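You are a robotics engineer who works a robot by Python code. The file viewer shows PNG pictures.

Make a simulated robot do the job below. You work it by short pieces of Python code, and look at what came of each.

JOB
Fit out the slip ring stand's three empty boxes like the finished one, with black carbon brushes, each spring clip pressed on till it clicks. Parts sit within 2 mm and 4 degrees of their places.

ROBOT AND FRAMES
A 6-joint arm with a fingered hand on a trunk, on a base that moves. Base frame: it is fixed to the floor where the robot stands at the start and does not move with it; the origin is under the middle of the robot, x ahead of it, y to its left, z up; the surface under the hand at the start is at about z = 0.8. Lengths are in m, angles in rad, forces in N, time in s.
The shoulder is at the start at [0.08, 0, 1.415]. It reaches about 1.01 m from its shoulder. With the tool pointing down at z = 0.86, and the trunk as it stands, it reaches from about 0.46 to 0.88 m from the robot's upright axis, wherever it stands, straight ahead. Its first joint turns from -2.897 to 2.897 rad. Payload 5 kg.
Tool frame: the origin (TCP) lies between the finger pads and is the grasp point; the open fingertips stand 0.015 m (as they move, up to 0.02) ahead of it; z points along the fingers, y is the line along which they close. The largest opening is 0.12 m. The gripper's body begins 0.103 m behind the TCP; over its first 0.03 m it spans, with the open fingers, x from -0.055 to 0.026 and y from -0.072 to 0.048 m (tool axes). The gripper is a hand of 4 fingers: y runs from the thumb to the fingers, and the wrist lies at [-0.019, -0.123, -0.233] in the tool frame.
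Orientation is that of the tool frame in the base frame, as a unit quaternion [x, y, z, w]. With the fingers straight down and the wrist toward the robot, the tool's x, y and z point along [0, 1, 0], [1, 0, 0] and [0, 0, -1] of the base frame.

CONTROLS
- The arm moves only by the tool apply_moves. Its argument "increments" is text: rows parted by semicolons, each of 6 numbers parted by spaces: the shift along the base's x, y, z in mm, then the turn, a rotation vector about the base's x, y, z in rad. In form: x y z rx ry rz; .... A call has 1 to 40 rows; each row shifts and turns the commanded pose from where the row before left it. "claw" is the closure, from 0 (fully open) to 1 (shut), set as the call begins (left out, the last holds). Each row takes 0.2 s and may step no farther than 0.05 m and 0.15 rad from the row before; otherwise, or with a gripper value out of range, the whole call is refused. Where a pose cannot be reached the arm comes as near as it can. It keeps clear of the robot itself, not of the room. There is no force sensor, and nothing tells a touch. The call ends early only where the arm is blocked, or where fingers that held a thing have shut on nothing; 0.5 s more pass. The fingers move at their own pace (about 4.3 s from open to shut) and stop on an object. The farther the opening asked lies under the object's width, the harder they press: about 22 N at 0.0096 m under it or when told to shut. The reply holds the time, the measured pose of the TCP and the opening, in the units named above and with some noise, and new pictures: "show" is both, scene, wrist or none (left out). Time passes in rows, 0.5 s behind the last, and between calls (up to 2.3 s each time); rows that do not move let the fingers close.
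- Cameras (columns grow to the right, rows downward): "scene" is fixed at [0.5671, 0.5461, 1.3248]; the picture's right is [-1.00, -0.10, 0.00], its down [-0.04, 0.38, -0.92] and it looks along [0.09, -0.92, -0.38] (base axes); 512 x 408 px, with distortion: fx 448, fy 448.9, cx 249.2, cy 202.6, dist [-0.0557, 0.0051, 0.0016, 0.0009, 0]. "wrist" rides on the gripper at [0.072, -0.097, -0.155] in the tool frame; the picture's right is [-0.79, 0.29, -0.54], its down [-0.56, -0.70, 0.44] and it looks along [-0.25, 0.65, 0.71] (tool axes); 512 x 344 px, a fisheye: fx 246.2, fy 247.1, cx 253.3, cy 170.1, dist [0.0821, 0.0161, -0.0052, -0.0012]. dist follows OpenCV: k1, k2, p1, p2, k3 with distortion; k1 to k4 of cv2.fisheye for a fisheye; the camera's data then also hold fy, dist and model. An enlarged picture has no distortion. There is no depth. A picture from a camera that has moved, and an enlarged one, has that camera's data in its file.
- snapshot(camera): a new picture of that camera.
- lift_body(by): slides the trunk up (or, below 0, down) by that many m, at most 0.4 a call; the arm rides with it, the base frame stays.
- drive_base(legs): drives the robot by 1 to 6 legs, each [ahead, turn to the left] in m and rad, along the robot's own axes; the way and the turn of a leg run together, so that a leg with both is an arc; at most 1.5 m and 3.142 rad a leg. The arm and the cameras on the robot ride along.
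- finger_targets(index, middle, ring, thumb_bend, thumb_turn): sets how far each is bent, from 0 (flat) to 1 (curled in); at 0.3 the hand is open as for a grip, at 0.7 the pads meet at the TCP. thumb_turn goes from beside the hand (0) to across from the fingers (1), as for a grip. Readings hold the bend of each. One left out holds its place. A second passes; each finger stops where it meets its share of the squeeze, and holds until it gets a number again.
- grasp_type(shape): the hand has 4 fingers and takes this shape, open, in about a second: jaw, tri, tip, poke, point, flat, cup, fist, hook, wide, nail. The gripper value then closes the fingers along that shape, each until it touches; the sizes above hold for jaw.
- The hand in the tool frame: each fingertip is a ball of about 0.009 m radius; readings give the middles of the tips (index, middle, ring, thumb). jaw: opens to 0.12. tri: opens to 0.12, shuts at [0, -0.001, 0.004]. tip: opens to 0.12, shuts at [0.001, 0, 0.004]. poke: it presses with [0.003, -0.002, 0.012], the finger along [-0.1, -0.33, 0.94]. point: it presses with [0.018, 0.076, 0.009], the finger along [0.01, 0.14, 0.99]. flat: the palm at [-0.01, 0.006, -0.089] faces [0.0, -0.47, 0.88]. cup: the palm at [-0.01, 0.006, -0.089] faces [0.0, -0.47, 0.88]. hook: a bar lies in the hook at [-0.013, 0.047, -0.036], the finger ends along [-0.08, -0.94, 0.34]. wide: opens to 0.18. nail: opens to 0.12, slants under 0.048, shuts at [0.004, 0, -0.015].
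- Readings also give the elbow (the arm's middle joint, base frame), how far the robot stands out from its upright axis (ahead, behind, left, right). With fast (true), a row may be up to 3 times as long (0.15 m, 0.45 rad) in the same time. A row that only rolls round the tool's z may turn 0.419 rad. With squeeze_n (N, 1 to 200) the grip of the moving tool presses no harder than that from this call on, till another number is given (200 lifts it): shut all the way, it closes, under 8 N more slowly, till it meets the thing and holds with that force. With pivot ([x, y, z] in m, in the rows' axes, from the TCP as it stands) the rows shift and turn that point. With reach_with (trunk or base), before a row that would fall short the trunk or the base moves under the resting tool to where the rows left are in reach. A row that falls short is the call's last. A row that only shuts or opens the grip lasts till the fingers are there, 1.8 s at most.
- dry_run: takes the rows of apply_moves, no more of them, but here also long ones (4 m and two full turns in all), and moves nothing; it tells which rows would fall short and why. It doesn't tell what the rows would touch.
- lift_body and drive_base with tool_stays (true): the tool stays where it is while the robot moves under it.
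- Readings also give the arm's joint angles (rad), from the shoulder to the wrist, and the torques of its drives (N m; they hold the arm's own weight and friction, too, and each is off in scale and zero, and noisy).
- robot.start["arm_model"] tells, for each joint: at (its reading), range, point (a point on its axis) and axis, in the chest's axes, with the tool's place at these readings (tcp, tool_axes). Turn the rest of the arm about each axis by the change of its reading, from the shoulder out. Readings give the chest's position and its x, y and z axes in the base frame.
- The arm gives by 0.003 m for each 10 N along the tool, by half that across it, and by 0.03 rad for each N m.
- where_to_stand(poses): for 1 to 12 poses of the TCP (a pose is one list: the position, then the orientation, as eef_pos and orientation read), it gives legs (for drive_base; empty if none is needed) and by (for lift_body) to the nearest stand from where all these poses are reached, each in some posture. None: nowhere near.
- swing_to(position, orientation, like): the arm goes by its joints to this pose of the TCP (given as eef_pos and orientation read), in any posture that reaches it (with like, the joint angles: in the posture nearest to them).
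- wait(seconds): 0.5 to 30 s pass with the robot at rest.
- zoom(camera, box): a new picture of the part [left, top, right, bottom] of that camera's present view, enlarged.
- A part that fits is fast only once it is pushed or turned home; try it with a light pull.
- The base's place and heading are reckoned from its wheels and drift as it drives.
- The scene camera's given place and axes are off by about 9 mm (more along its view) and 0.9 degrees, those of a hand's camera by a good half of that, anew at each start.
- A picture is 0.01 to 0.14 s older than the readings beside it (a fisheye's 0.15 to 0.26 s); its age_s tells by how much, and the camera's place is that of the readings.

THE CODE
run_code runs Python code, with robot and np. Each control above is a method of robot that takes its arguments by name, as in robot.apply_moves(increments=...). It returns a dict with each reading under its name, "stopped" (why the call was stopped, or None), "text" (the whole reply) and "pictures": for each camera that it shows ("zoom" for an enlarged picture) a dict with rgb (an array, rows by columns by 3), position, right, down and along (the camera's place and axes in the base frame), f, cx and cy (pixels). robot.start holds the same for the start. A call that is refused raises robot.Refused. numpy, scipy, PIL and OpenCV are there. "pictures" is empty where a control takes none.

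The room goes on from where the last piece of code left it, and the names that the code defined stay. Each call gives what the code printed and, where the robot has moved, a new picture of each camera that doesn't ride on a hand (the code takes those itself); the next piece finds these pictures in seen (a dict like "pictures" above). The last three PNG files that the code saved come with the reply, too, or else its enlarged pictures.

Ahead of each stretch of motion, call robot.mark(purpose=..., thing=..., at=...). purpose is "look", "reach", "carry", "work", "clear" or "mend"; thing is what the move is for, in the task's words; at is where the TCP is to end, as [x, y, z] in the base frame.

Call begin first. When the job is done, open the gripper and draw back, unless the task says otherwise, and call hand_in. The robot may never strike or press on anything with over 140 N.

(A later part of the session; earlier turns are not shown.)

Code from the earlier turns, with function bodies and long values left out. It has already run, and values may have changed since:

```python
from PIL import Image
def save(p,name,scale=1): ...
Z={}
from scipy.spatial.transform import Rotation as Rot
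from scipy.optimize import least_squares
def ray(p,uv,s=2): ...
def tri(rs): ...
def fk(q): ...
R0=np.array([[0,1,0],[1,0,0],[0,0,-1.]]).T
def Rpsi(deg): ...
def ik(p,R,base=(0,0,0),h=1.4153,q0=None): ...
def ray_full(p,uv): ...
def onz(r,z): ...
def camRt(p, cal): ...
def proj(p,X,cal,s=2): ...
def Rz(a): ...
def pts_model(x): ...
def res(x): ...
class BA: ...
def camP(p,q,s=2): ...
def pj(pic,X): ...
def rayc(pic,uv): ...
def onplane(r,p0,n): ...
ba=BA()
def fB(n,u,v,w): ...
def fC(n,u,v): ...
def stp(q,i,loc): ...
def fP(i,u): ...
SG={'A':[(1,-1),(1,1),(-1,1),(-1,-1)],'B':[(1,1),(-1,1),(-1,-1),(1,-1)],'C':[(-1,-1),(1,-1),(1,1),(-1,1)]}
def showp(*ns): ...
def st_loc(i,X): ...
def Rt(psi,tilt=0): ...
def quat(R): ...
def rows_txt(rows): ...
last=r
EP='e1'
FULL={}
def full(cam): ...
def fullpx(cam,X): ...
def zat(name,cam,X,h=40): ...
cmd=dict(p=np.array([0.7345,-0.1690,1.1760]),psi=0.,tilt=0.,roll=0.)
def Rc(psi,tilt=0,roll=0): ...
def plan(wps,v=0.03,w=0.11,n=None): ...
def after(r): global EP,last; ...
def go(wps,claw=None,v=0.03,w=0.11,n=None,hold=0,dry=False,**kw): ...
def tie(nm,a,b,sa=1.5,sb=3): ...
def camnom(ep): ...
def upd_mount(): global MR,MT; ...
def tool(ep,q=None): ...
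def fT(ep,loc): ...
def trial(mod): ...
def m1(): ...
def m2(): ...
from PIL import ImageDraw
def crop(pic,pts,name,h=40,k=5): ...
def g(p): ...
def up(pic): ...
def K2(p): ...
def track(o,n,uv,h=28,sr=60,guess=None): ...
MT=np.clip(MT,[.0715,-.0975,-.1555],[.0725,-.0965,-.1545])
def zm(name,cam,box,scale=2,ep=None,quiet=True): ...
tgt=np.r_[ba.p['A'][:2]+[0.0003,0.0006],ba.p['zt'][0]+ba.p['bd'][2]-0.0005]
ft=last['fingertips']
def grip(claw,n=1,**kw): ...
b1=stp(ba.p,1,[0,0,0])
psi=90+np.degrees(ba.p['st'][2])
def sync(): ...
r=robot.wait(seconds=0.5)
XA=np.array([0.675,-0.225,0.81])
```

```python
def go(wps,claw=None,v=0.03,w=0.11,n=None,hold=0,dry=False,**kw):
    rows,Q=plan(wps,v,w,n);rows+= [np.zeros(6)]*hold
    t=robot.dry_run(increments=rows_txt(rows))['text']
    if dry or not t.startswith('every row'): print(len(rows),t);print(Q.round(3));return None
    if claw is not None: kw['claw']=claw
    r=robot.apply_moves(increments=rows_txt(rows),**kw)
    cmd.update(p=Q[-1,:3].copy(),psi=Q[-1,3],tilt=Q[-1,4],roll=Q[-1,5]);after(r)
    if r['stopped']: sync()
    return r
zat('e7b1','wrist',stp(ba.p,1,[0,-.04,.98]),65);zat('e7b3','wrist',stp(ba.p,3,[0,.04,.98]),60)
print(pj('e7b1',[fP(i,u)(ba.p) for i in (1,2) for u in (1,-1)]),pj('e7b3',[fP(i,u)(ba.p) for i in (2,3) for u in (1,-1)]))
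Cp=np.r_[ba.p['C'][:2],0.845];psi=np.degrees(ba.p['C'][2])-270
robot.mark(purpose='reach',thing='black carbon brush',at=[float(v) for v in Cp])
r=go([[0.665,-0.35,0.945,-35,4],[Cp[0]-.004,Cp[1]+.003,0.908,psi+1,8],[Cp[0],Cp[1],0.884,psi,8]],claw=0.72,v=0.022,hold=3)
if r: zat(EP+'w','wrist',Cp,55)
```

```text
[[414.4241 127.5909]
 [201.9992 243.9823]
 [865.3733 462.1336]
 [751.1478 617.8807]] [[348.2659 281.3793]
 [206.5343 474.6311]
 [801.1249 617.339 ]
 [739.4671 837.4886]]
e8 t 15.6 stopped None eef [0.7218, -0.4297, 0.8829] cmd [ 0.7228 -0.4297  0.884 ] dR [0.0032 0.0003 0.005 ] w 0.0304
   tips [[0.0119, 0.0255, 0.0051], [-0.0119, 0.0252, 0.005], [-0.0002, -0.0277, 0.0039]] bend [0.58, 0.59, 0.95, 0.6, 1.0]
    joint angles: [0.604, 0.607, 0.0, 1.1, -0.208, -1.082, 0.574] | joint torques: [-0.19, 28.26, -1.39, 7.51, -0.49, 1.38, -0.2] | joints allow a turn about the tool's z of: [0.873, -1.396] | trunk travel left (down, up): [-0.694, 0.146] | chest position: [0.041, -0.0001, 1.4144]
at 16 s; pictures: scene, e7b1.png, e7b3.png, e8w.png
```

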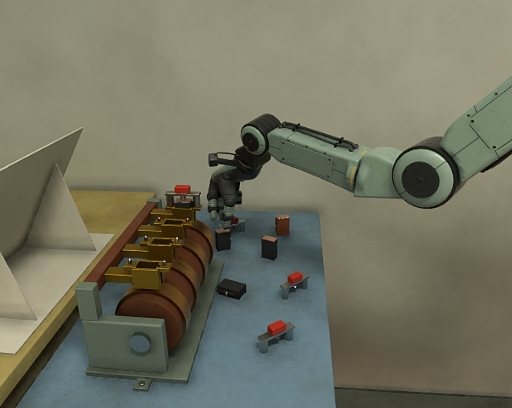

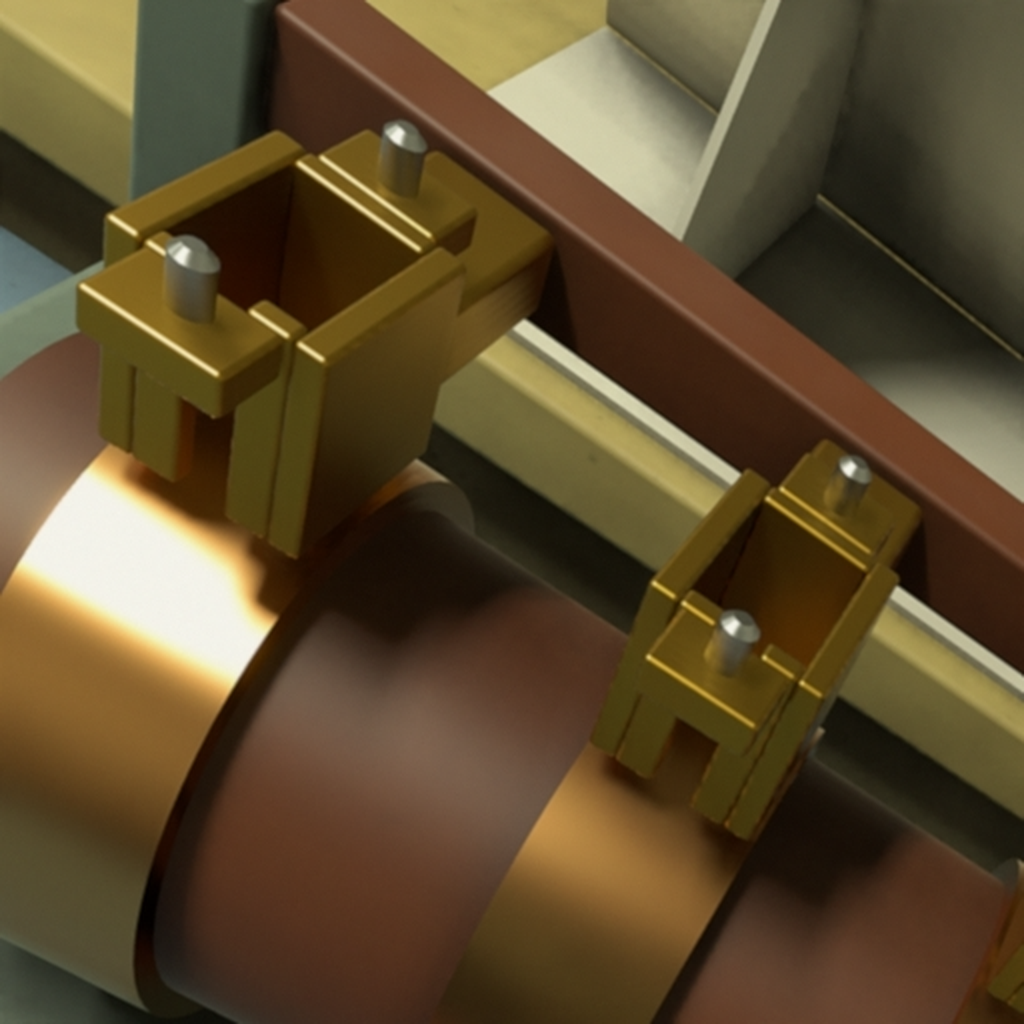

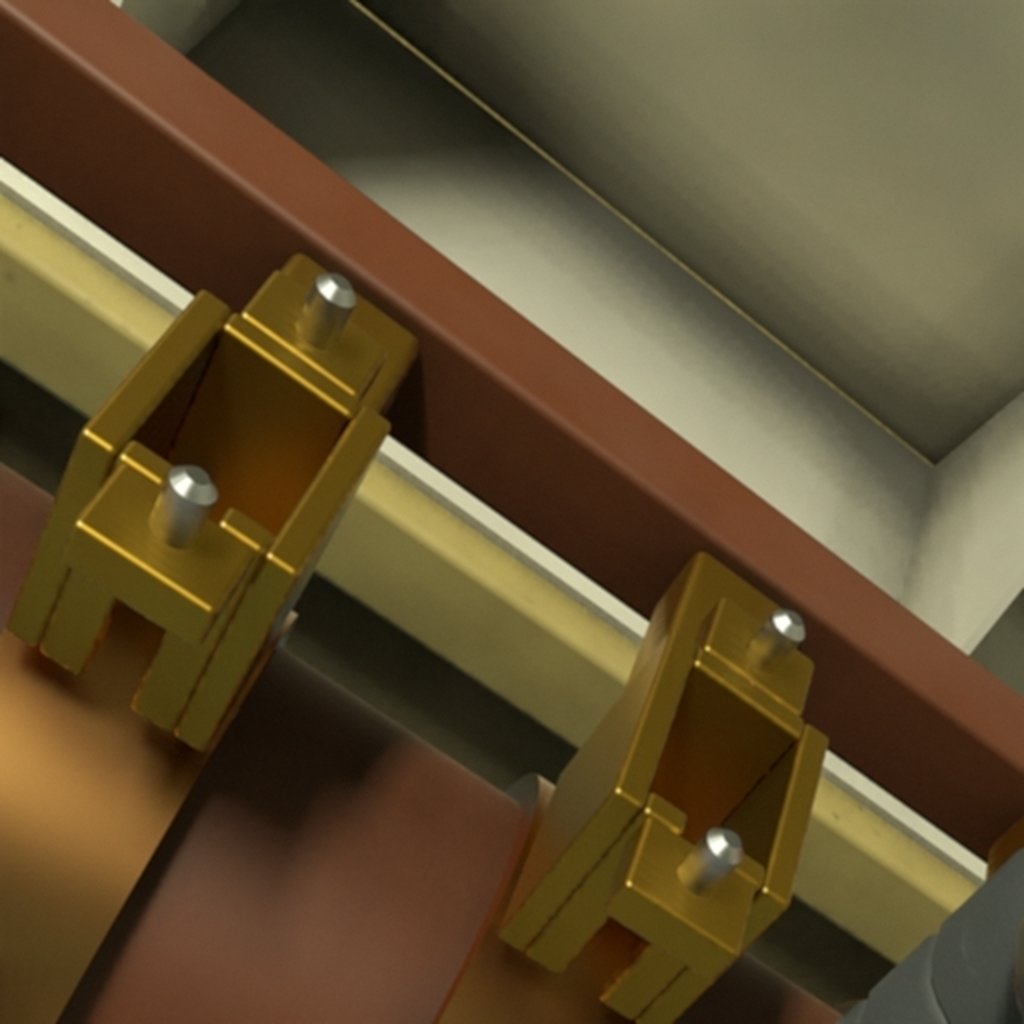

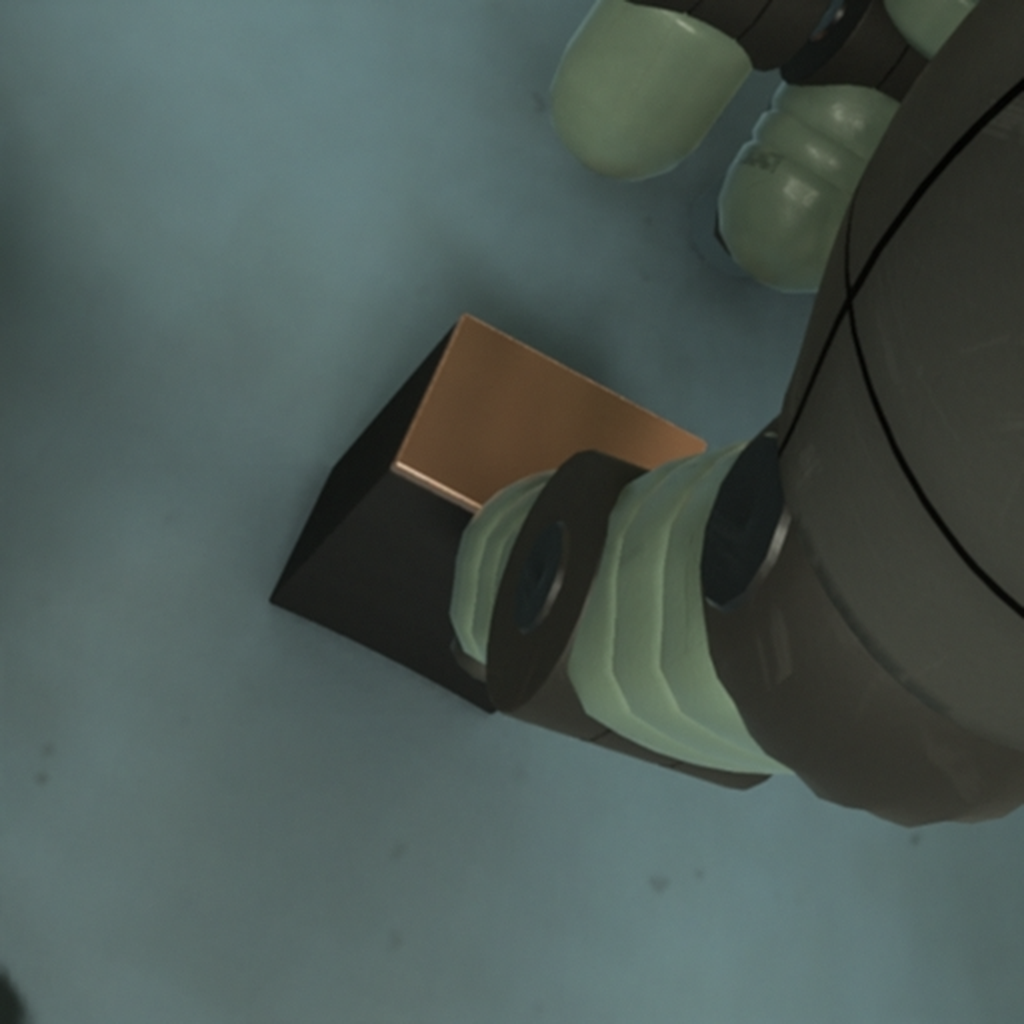

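```python
zat(EP+'s','scene',Cp+[0,0,.025],40);zat(EP+'s2','scene',[.735,-.3,1.02],55);save(FULL[('wrist',EP)],'wf.png',2)
print(pj(EP+'w',[fB('C',u,v,w)(ba.p) for w in (1,0) for u,v in SG['C']]))
```

```text
[[391.1067 464.8003]
 [648.2251 599.504 ]
 [702.9394 444.8358]
 [460.9796 314.4939]
 [264.975  603.372 ]
 [487.5491 716.4275]
 [542.2697 577.4011]
 [331.1237 467.3443]]
at 16 s; pictures: e8s.png, e8s2.png, wf.png
```

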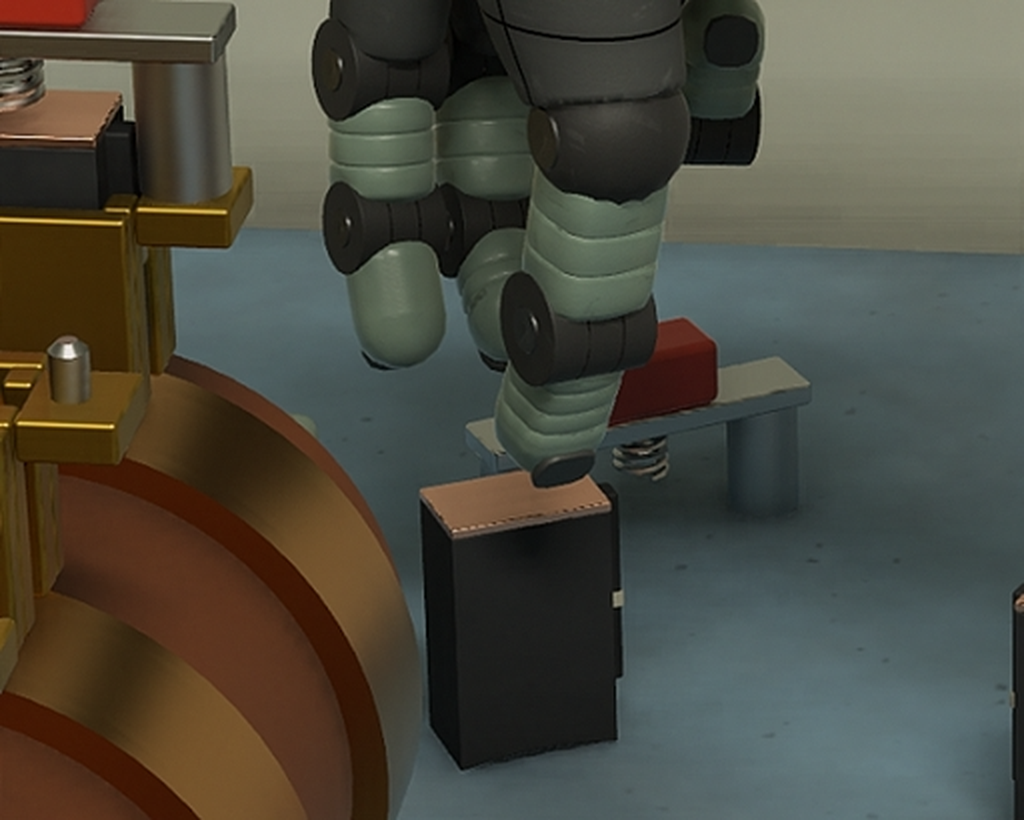

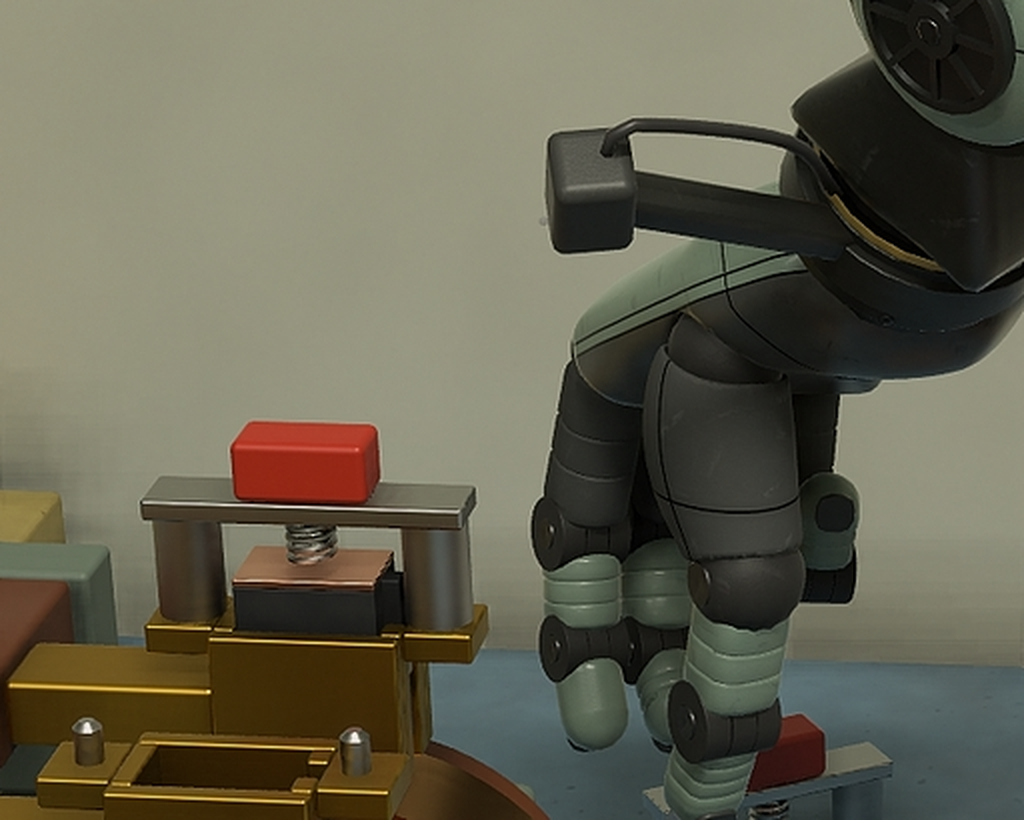

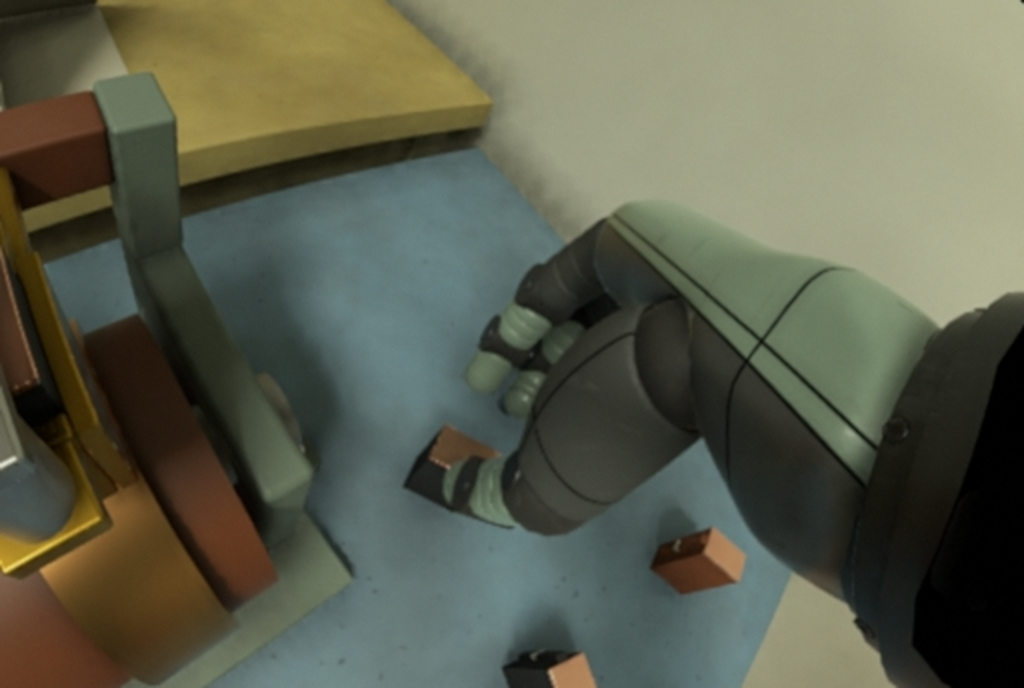

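```python
for (i,u),uv in {(1,1):(402,128),(1,-1):(190,245),(2,1):(855,465),(2,-1):(740,621)}.items(): ba.add('e7b1',uv,fP(i,u),2,'pin')
for (i,u),uv in {(3,1):(790,620),(3,-1):(726,840)}.items(): ba.add('e7b3',uv,fP(i,u),2,'pin')
for s_,uv in [((-1,-1,1),(396,462)),((1,1,1),(707,443)),((-1,1,1),(465,313)),((-1,-1,0),(269,601)),((1,-1,0),(491,714))]: ba.add('e8w',uv,fB('C',*s_),1.5,'C')
ft=last['fingertips']
for i,uv in [(0,(633,99)),(1,(799,212))]: ba.add('e8w',uv,fT('e8',ft[i]),7,'tip')
ba.add('e8s',(399,321),fT('e8',ft[0]),5,'tip')
tie('tIP8',('e8s',(526,330)),('e8w',(541,575)));tie('tMCP8',('e8s',(540,139)),('e8w',(741,520)))
for e in ba.pr:
    if e[0]=='e' and e!='e0': ba.pr[e]=(np.zeros(6),np.array([.0007]*3+[.002]*3))
ba.solve(show=2.2);showp('s','w','fs','e0','e1','e3','e4','e7','e8','zt','bd','pin','st',*'BCc');print(upd_mount());MT=np.clip(MT,[.0715,-.0975,-.1555],[.0725,-.0965,-.1545]);R,t=tool(EP,ba.p);print(R,t)
G=np.r_[ba.p['C'][:2],ba.p['zt'][0]+ba.p['bd'][2]-0.011]
d=G-(t+R@[0,-0.001,0.004]);dpsi=np.degrees(ba.p['C'][2])-270-np.degrees(np.arctan2(R[1,1],R[0,1]));print(d,dpsi)
assert np.abs(d[:2]).max()<.003
r=go([np.r_[cmd['p']+d,cmd['psi']+dpsi,8]],v=0.012,hold=1)
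grip(1.0,n=3,squeeze_n=12)
zat(EP+'w','wrist',G-[0,0,.01],50);zat(EP+'s','scene',G,36)
```

```text
rms 0.5947507961214261
  out w1 [183. 449.] p1n [ 0.3692 -4.0836]
  out w1 [773. 606.] p3f [ 2.6828 -2.2999]
s [ 0.0038 -0.0064 -0.0064 -0.0009  0.0006  0.0094] [0.0021 0.0008 0.0027 0.0008 0.0024 0.0015]
w [ 0.0055  0.0029 -0.0183  0.0013  0.005   0.002 ] [0.0004 0.0005 0.0008 0.0018 0.0019 0.0022]
fs [ 0.0034 -0.005 ] [0.0028 0.0023]
e0 [-0.0003  0.0002 -0.0002  0.0001 -0.0008  0.0006] [0.0005 0.0006 0.0004 0.0011 0.0011 0.0013]
e1 [-0.0001 -0.      0.0007 -0.0003 -0.0005  0.0001] [0.0006 0.0006 0.0006 0.0015 0.0015 0.0016]
e3 [ 0.0002  0.0001 -0.0003  0.0007  0.0004 -0.0001] [0.0004 0.0004 0.0004 0.0013 0.0013 0.0013]
e4 [-0.0005 -0.      0.0002  0.0006  0.0016 -0.0004] [0.0005 0.0005 0.0005 0.0017 0.0017 0.0019]
e7 [ 0.0003 -0.0007  0.0006 -0.0013 -0.0012 -0.0011] [0.0005 0.0005 0.0005 0.0016 0.0017 0.0016]
e8 [ 0.      0.0001 -0.     -0.      0.0006 -0.0002] [0.0006 0.0006 0.0005 0.0017 0.0016 0.0019]
zt [0.8006] [0.0007]
bd [0.0317 0.0197 0.051 ] [0.0001 0.0001 0.0002]
pin [0.0561 0.0801 0.9822] [0.0002 0.0002 0.0005]
st [ 0.7829 -0.0511 -0.0144] [0.0007 0.0007 0.0029]
B [ 0.6056 -0.3958 -0.407 ] [0.0006 0.0007 0.007 ]
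C [ 0.7224 -0.4303  3.6103] [0.0006 0.0007 0.0053]
c [ 0.7106 -0.5214  0.5603] [0.0008 0.001  0.0071]
[[ 0.0697 -0.0974 -0.1544]
 [ 0.071  -0.0969 -0.1559]
 [ 0.0696 -0.0974 -0.1546]
 [ 0.0714 -0.0964 -0.1548]
 [ 0.0714 -0.0964 -0.1548]
 [ 0.0712 -0.0978 -0.1528]
 [ 0.0711 -0.0977 -0.1528]
 [ 0.072  -0.0946 -0.154 ]]
[[ 0.8803  0.4581  0.1234]
 [ 0.4531 -0.8889  0.0671]
 [ 0.1404 -0.0031 -0.9901]] [ 0.7232 -0.4313  0.8825]
[-0.0009 -0.0002 -0.0379] -0.4043961832170382
e9 t 17.1 stopped None eef [0.7215, -0.43, 0.8435] cmd [ 0.7219 -0.4299  0.8461] dR [0.0029 0.0024 0.0078] w 0.0304
   tips [[0.0119, 0.0255, 0.0051], [-0.0119, 0.0252, 0.005], [-0.0002, -0.0277, 0.0039]] bend [0.58, 0.59, 0.95, 0.6, 1.0]
    joint angles: [0.604, 0.613, 0.0, 0.979, -0.229, -0.972, 0.611] | joint torques: [-0.23, 27.66, -2.3, 7.86, -0.43, 1.41, -0.12] | joints allow a turn about the tool's z of: [0.698, -1.222] | trunk travel left (down, up): [-0.694, 0.146] | chest position: [0.041, -0.0001, 1.4144]
e10 t 19.0 stopped None eef [0.7215, -0.43, 0.8435] cmd [ 0.7219 -0.4299  0.8461] dR [0.0016 0.     0.0057] w 0.0133
   tips [[0.0116, 0.0149, 0.005], [-0.0109, 0.017, 0.0058], [0.0002, -0.018, 0.0043]] bend [0.65, 0.65, 1.0, 0.65, 1.0]
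    joint angles: [0.604, 0.613, 0.0, 0.979, -0.229, -0.97, 0.613] | joint torques: [-0.49, 29.28, -2.43, 8.16, -0.42, 1.41, -0.02] | joints allow a turn about the tool's z of: [0.698, -1.222] | trunk travel left (down, up): [-0.694, 0.146] | chest position: [0.041, -0.0001, 1.4144]
at 19 s; pictures: scene, e10w.png, e10s.png
```

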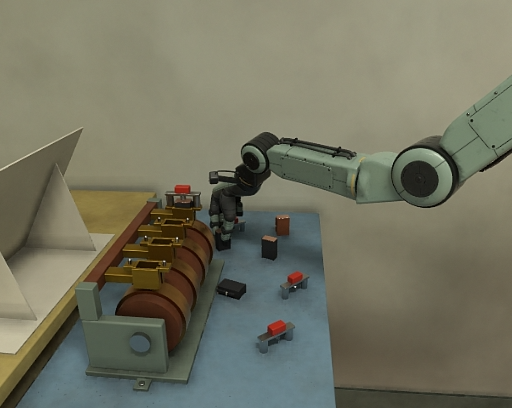

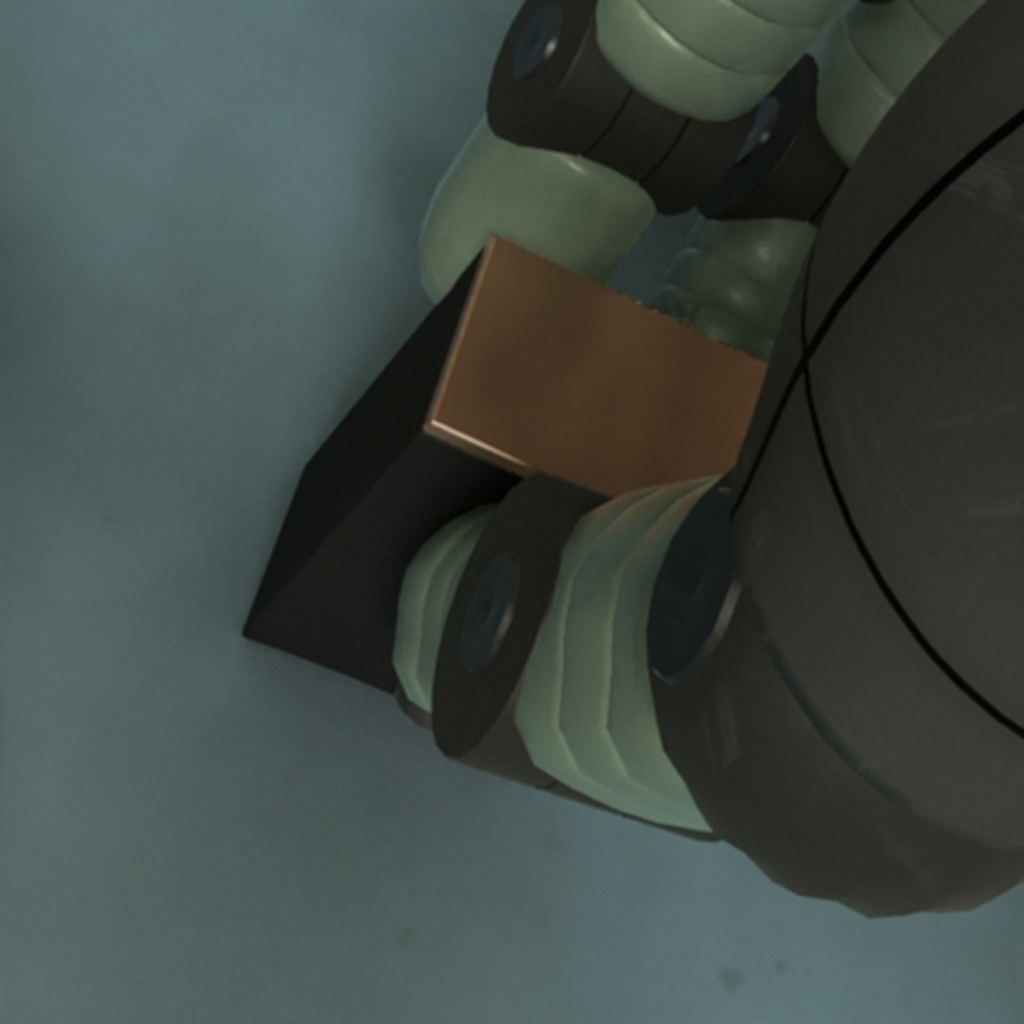

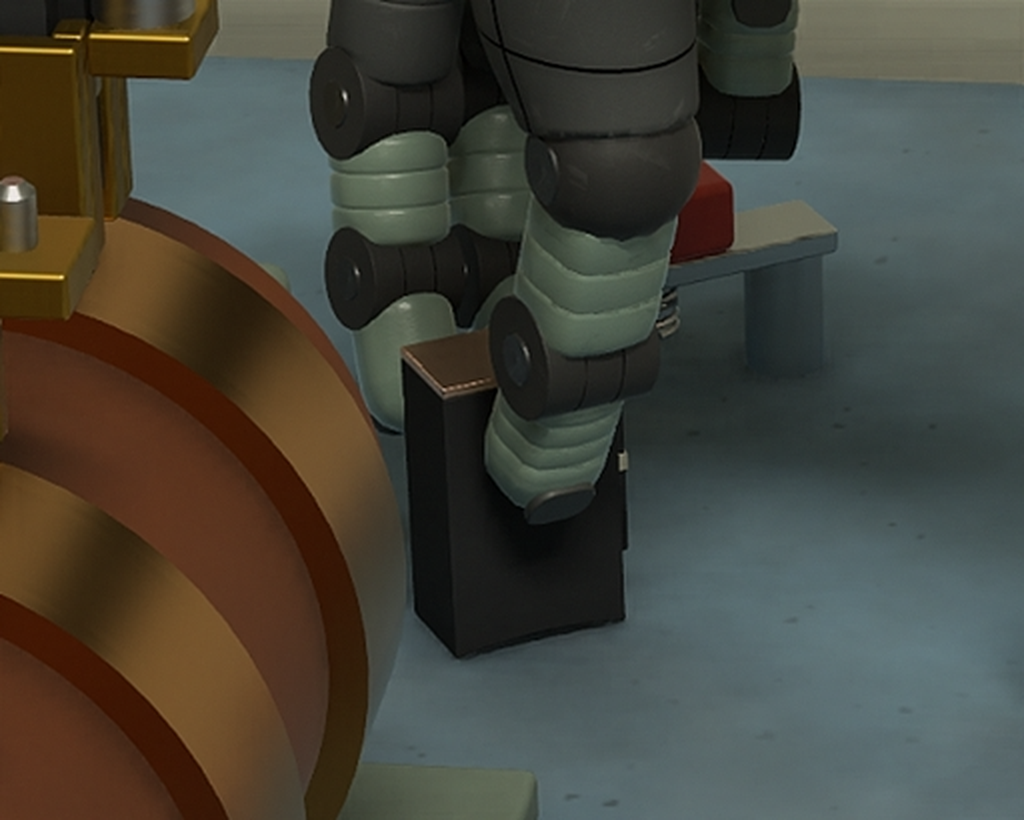

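```python
b3=stp(ba.p,3,[0,0,0])
robot.mark(purpose='carry',thing='black carbon brush',at=[float(b3[0]),float(b3[1]),0.992])
r=go([np.r_[cmd['p']+[0,0,.012],cmd['psi'],8]],n=3,hold=2)
R,t=tool(EP);zat(EP+'w','wrist',t+[0,0,-.014],50);zat(EP+'s','scene',t,36)
```

```text
e11 t 20.5 stopped None eef [0.7213, -0.4299, 0.8573] cmd [ 0.7219 -0.4299  0.8581] dR [0.0016 0.     0.0057] w 0.0133
   tips [[0.0116, 0.0149, 0.005], [-0.0109, 0.017, 0.0058], [0.0002, -0.018, 0.0043]] bend [0.65, 0.65, 1.0, 0.65, 1.0]
    joint angles: [0.602, 0.607, 0.0, 1.025, -0.223, -1.011, 0.604] | joint torques: [0.06, 28.53, -1.88, 7.41, -0.48, 1.48, -0.16] | joints allow a turn about the tool's z of: [0.698, -1.222] | trunk travel left (down, up): [-0.694, 0.146] | chest position: [0.041, -0.0001, 1.4144]
at 20 s; pictures: scene, e11w.png, e11s.png
```

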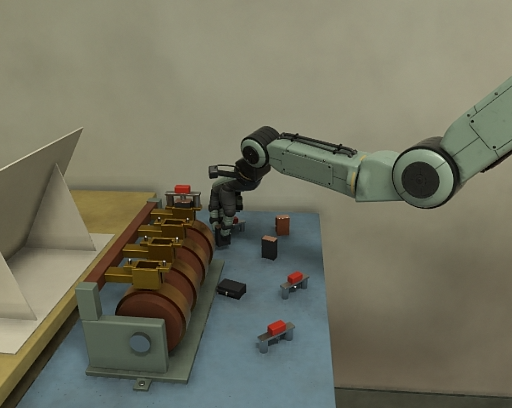

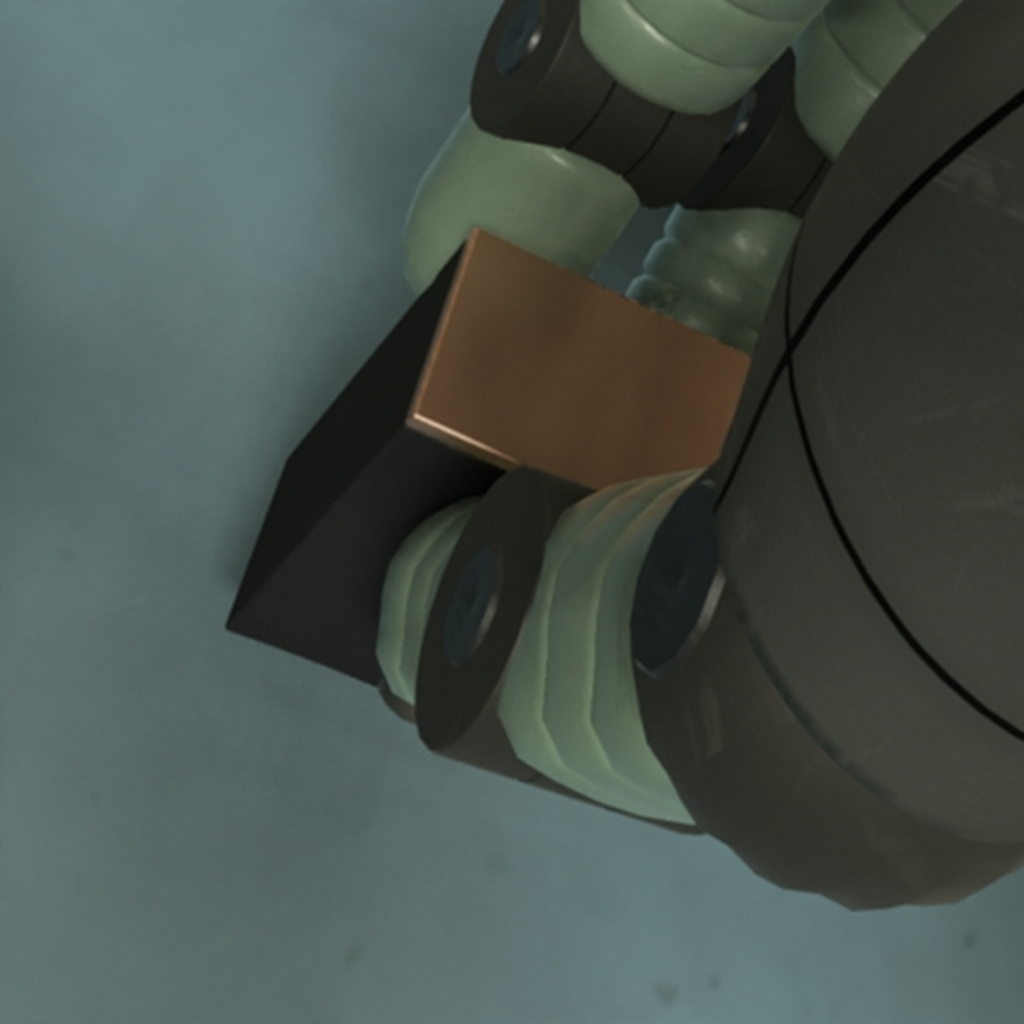

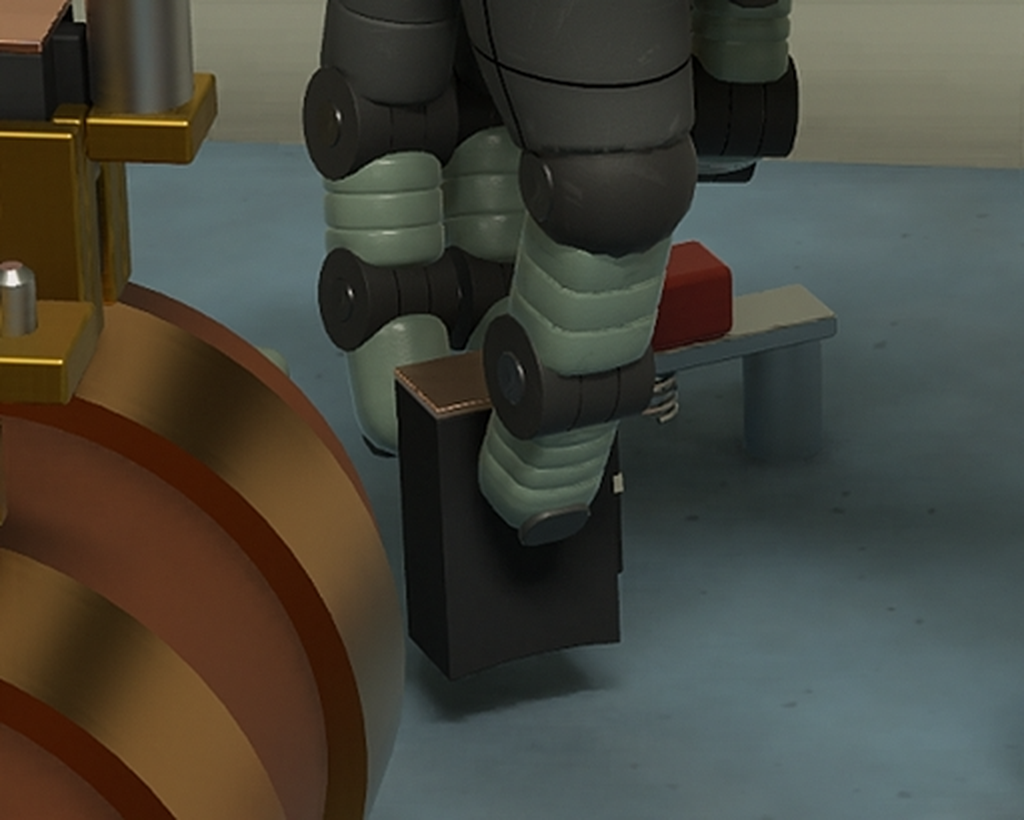

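```python
def RH(h): return Rot.from_euler('xyz',h[3:]).as_matrix()
def fH(nm,u,v,w): return lambda q: q[nm][:3]+RH(q[nm])@(q['bd']*[u/2,v/2,w])
def fL(nm,loc): return lambda q: q[nm][:3]+RH(q[nm])@np.array(loc)
def fit_brush(nm,init,ob,extra=()):
    ba.par(nm,init)
    for pic,s_,uv in ob: ba.add(pic,uv,fH(nm,*s_),1.5,nm)
    ba.solve(free=[nm]+list(extra),sel=lambda o:o[4]==nm or Z[o[0]]['ep'] in extra,show=2);h=ba.p[nm];print(nm,h[:3],np.degrees(h[3:]),'sd',ba.sd[nm][:3]*1000,np.degrees(ba.sd[nm][3:]),[ba.p[e] for e in extra]);return h
h=fit_brush('H11',[.722,-.43,.813,0,0,3.68],[('e11w',(-1,1,1),(476,227)),('e11w',(-1,-1,1),(411,416)),('e11w',(-1,-1,0),(225,629)),('e11w',(-1,1,0),(288,459)),
 ('e11s',(-1,1,1),(394,368)),('e11s',(-1,-1,1),(437,411)),('e11s',(-1,-1,0),(450,682)),('e11s',(-1,1,0),(408,637)),('e11s',(1,-1,0),(620,642))],extra=['e11'])
def to_cmd(Rn,pn):
    x=least_squares(lambda x:Rot.from_matrix(Rc(*x)@Rn.T).as_rotvec(),[cmd['psi'],cmd['tilt'],cmd['roll']]).x;return np.r_[pn,x]
def place_cmd(h,pw,Rw,rel=True):
    R,t=tool(EP,ba.p);D=Rw@RH(h).T;tn=pw+D@(t-h[:3])
    if rel: return to_cmd(D@Rc(cmd['psi'],cmd['tilt'],cmd['roll']),cmd['p']+tn-t)
    return to_cmd(D@R,tn)
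Rw=Rz(np.pi+ba.p['st'][2])
W=place_cmd(h,stp(ba.p,3,[0,0,0.987]),Rw);print(W)
r=go([np.r_[cmd['p']+[-.003,0,.03],cmd['psi'],8,0],[0.70,-0.37,1.0,-75,8,0],[0.712,-0.25,1.045,-90,8,0],np.r_[W[:3]+[-.012,-.002,.014],W[3:]],W],v=0.022,hold=3)
if r:
    zat(EP+'w','wrist',b3+[0,0,1.0],58);zat(EP+'s','scene',b3+[0,0,1.0],40)
```

```text
rms 0.3768035027629163
H11 [ 0.7221 -0.4278  0.814 ] [ -1.3218  -0.1666 210.7663] sd [0.1852 0.7281 0.4092] [0.1815 0.1484 0.3567] [array([ 0.0006,  0.0001,  0.0001,  0.0002, -0.0016,  0.0008])]
[  0.7792  -0.2124   1.0311 -95.0076   8.2626  -1.3061]
e12 t 25.0 stopped None eef [0.779, -0.2136, 1.0287] cmd [ 0.7792 -0.2124  1.0311] dR [0.003  0.0029 0.0017] w 0.0137
   tips [[0.0116, 0.0149, 0.005], [-0.0105, 0.0161, 0.004], [0.0014, -0.0181, 0.0042]] bend [0.65, 0.65, 1.0, 0.65, 1.0]
    joint angles: [0.131, 0.733, 0.0, 1.3, -0.677, -1.794, 1.333] | joint torques: [0.5, 29.44, -1.63, 6.53, -1.51, 0.78, -0.13] | joints allow a turn about the tool's z of: [0.873, -3.316] | trunk travel left (down, up): [-0.694, 0.146] | chest position: [0.0411, 0.0, 1.4144]
at 25 s; pictures: scene, e12w.png, e12s.png
```

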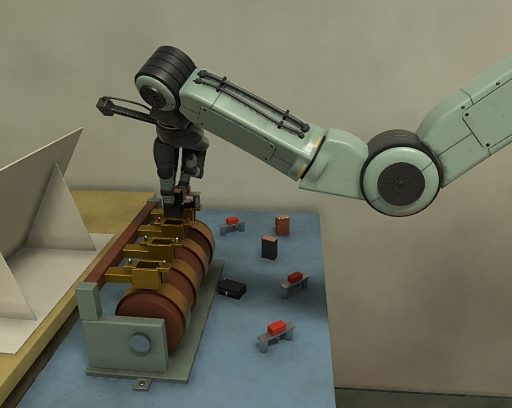

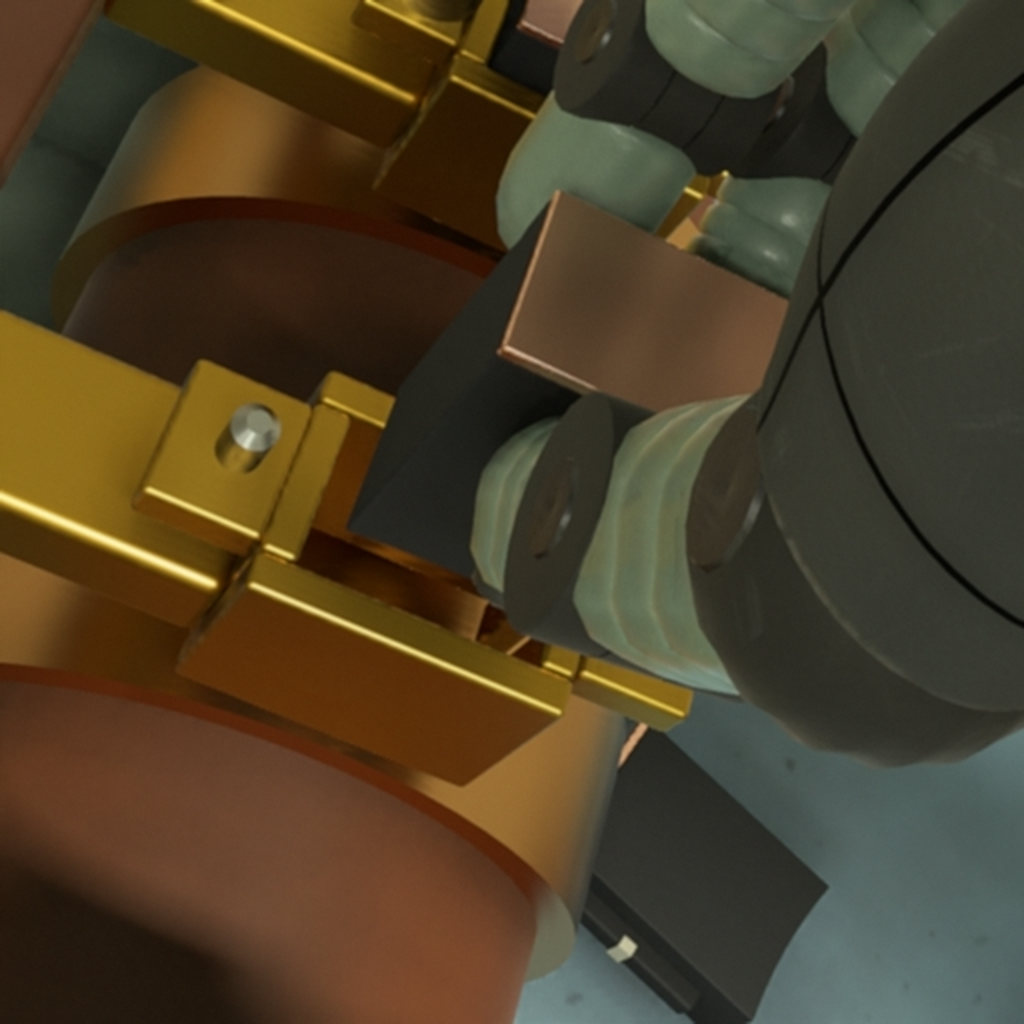

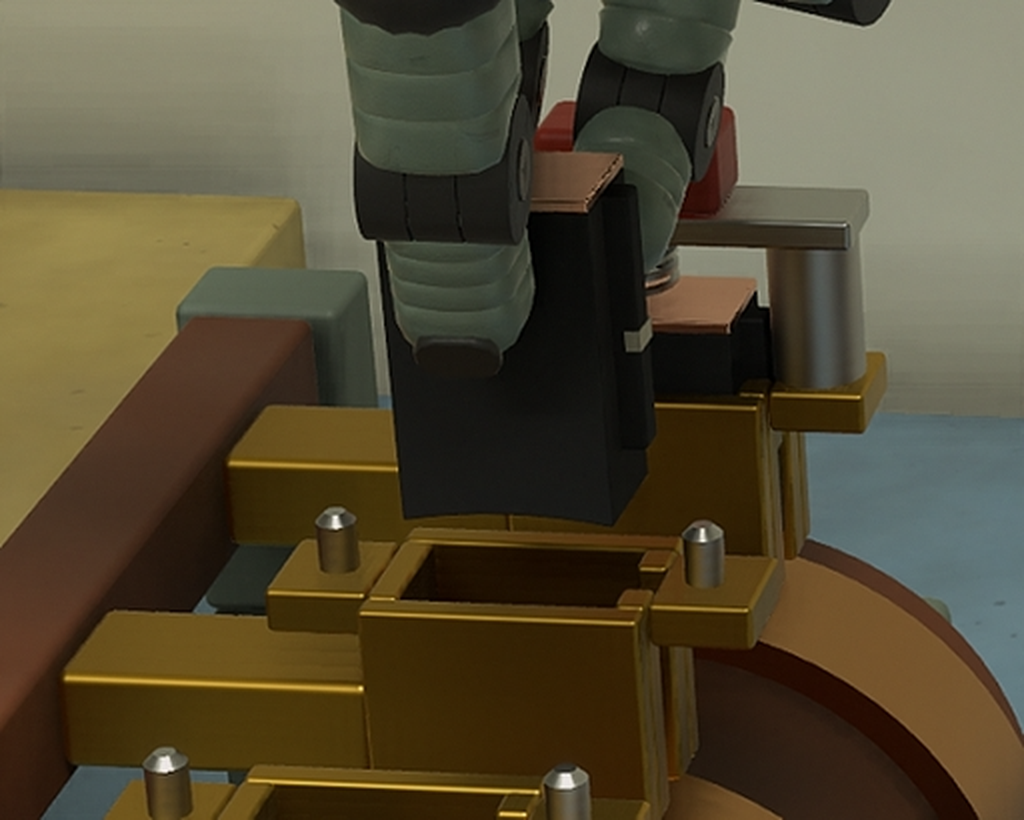

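```python
ba.par('bo',[.0208,.0145,.9735]);ba.par('bb',[.0208,.0145,.937]);ba.par('ear',[.036,.009,.9735])
def fO(i,u,v,k='bo'): return lambda q: stp(q,i,q[k]*[u,v,1])
def addbox(pic,i,d,sig=2):
    for k,uv in d.items():
        ba.add(pic,uv,fP(i,k[1]) if k[0]=='p' else fO(i,k[1],k[2],k[0]),sig,'box')
addbox('e12w',3,{('p',1):(257,424),('bo',1,1):(252,586),('bo',-1,1):(560,713),('bb',1,1):(177,667),('bb',-1,1):(463,786),('ear',1,1):(146,489),('ear',-1,1):(684,714)})
addbox('e12s',3,{('p',1):(335,511),('p',-1):(704,526),('bo',1,1):(361,613),('bo',-1,1):(637,624),('ear',1,1):(269,592),('ear',-1,1):(753,612)})
addbox('e7b1',1,{('bo',-1,1):(109,217),('bo',-1,-1):(325,362),('ear',-1,1):(83,287),('ear',-1,-1):(218,377),('bb',-1,-1):(297,558),('bb',-1,1):(100,436)})
addbox('e7b1',2,{('bo',-1,1):(654,583),('bo',-1,-1):(820,696),('ear',-1,1):(650,657),('ear',-1,-1):(753,727),('bb',-1,-1):(748,840),('bb',-1,1):(591,738)})
addbox('e7b3',3,{('bo',-1,1):(619,793),('bo',-1,-1):(783,902),('ear',-1,1):(629,884),('ear',-1,-1):(735,952),('bb',-1,1):(499,936)})
addbox('e6s',1,{('p',1):(315,521),('p',-1):(732,540),('bo',1,1):(338,643),('bo',-1,1):(649,658),('ear',1,1):(236,616),('ear',-1,1):(781,643)})
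addbox('e6s',2,{('p',1):(509,245),('p',-1):(888,260),('bo',1,1):(534,352),('bo',-1,1):(815,364),('ear',1,1):(439,330),('ear',-1,1):(934,350)})
h=fit_brush('H12',np.r_[b3[:2],.985,0,0,3.13],[('e12w',(-1,1,1),(556,191)),('e12w',(-1,-1,1),(502,349)),('e12w',(-1,-1,0),(349,527)),
 ('e12s',(1,-1,1),(586,200)),('e12s',(1,1,1),(623,155)),('e12s',(-1,-1,0),(404,518)),('e12s',(1,-1,0),(612,527)),('e12s',(1,1,0),(648,474))],extra=['e12'])
ba.solve(show=2.2);showp('s','w','fs','e12','zt','bd','pin','st','bo','bb','ear')
def rel(nm,i):
    h=ba.p[nm];a=np.degrees(h[3:]);a[2]=(a[2]-np.degrees(ba.p['st'][2])+90)%180-90;print(nm,'rel box',i,st_loc(i,h[:3])*1000,a)
rel('H12',3)
def overlay(pic,segs,name,col=(0,255,255)):
    im=Image.fromarray(up(pic));d=ImageDraw.Draw(im)
    for a,b in segs: d.line([tuple(v) for v in pj(pic,[a,b])],fill=col)
    im.save(name)
def cuboid(f):
    S=[];c=[(1,1),(1,-1),(-1,-1),(-1,1)]
    for k in range(4): S+=[(f(*c[k],0),f(*c[k-1],0)),(f(*c[k],1),f(*c[k-1],1)),(f(*c[k],0),f(*c[k],1))]
    return S
for nm,pic,uv in [('in far +y','e12w',(297,563)),('in far -y','e12w',(351,416)),('in near +y','e12w',(543,668)),('in far -y','e12s',(432,544)),('in far +y','e12s',(398,600)),('in near +y','e12s',(615,608))]: print(nm,st_loc(3,onz(rayc(pic,uv),ba.p['bo'][2]))*1000)
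for k in 'ws': overlay('e12'+k,cuboid(lambda u,v,w:fH('H12',u,v,w)(ba.p)),f'o{k}.png')
```

```text
rms 1.2306500175836845
  out e12w [146. 489.] box [4.2238 2.4792]
  out e12s [361. 613.] box [-0.4873 -4.12  ]
  out e12s [637. 624.] box [-0.9137 -4.5093]
  out e12s [753. 612.] box [-7.1238 -4.5434]
  out e12w [349. 527.] H12 [-2.9905  0.8967]
H12 [ 0.7791 -0.2116  0.9861] [ -0.1903  -0.5816 178.0736] sd [0.1475 0.2772 0.1757] [0.2543 0.1782 0.4398] [array([-0.0007,  0.0004, -0.0001,  0.0025,  0.001 , -0.0011])]
rms 0.6300727567030745
  out w1 [183. 449.] p1n [-0.0778 -4.3708]
  out w1 [773. 606.] p3f [ 3.0012 -2.2564]
s [ 0.001  -0.0067 -0.0062 -0.0011  0.0039  0.0103] [0.0017 0.0007 0.0026 0.0007 0.0018 0.0013]
w [ 0.0058  0.0028 -0.0181 -0.0005  0.0057  0.0047] [0.0004 0.0004 0.0008 0.0016 0.0016 0.0019]
fs [ 0.0035 -0.0058] [0.0027 0.0022]
e12 [-0.0003  0.0001  0.      0.0009  0.0006 -0.0008] [0.0004 0.0004 0.0004 0.0013 0.0013 0.0014]
zt [0.8006] [0.0006]
bd [0.0317 0.0197 0.0511] [0.0001 0.0001 0.0002]
pin [0.0561 0.0803 0.9821] [0.0002 0.0002 0.0005]
st [ 0.7836 -0.0517 -0.018 ] [0.0006 0.0006 0.0022]
bo [0.0206 0.0146 0.9728] [0.0001 0.0001 0.0005]
bb [0.0209 0.0149 0.9378] [0.0002 0.0001 0.0005]
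ear [0.0364 0.0088 0.9727] [0.0001 0.0001 0.0005]
H12 rel box 3 [ -1.4982  -0.1262 986.1085] [-0.1597 -0.5767 -1.0621]
in far +y [ 16.4674  10.0217 972.7725]
in far -y [ 16.7184 -10.4724 972.7725]
in near +y [-16.9581  10.2538 972.7725]
in far -y [ 16.9758 -10.3306 972.7725]
in far +y [ 16.5145   9.6609 972.7725]
in near +y [-16.3902   9.5151 972.7725]
at 25 s; pictures: ow.png, os.png
```

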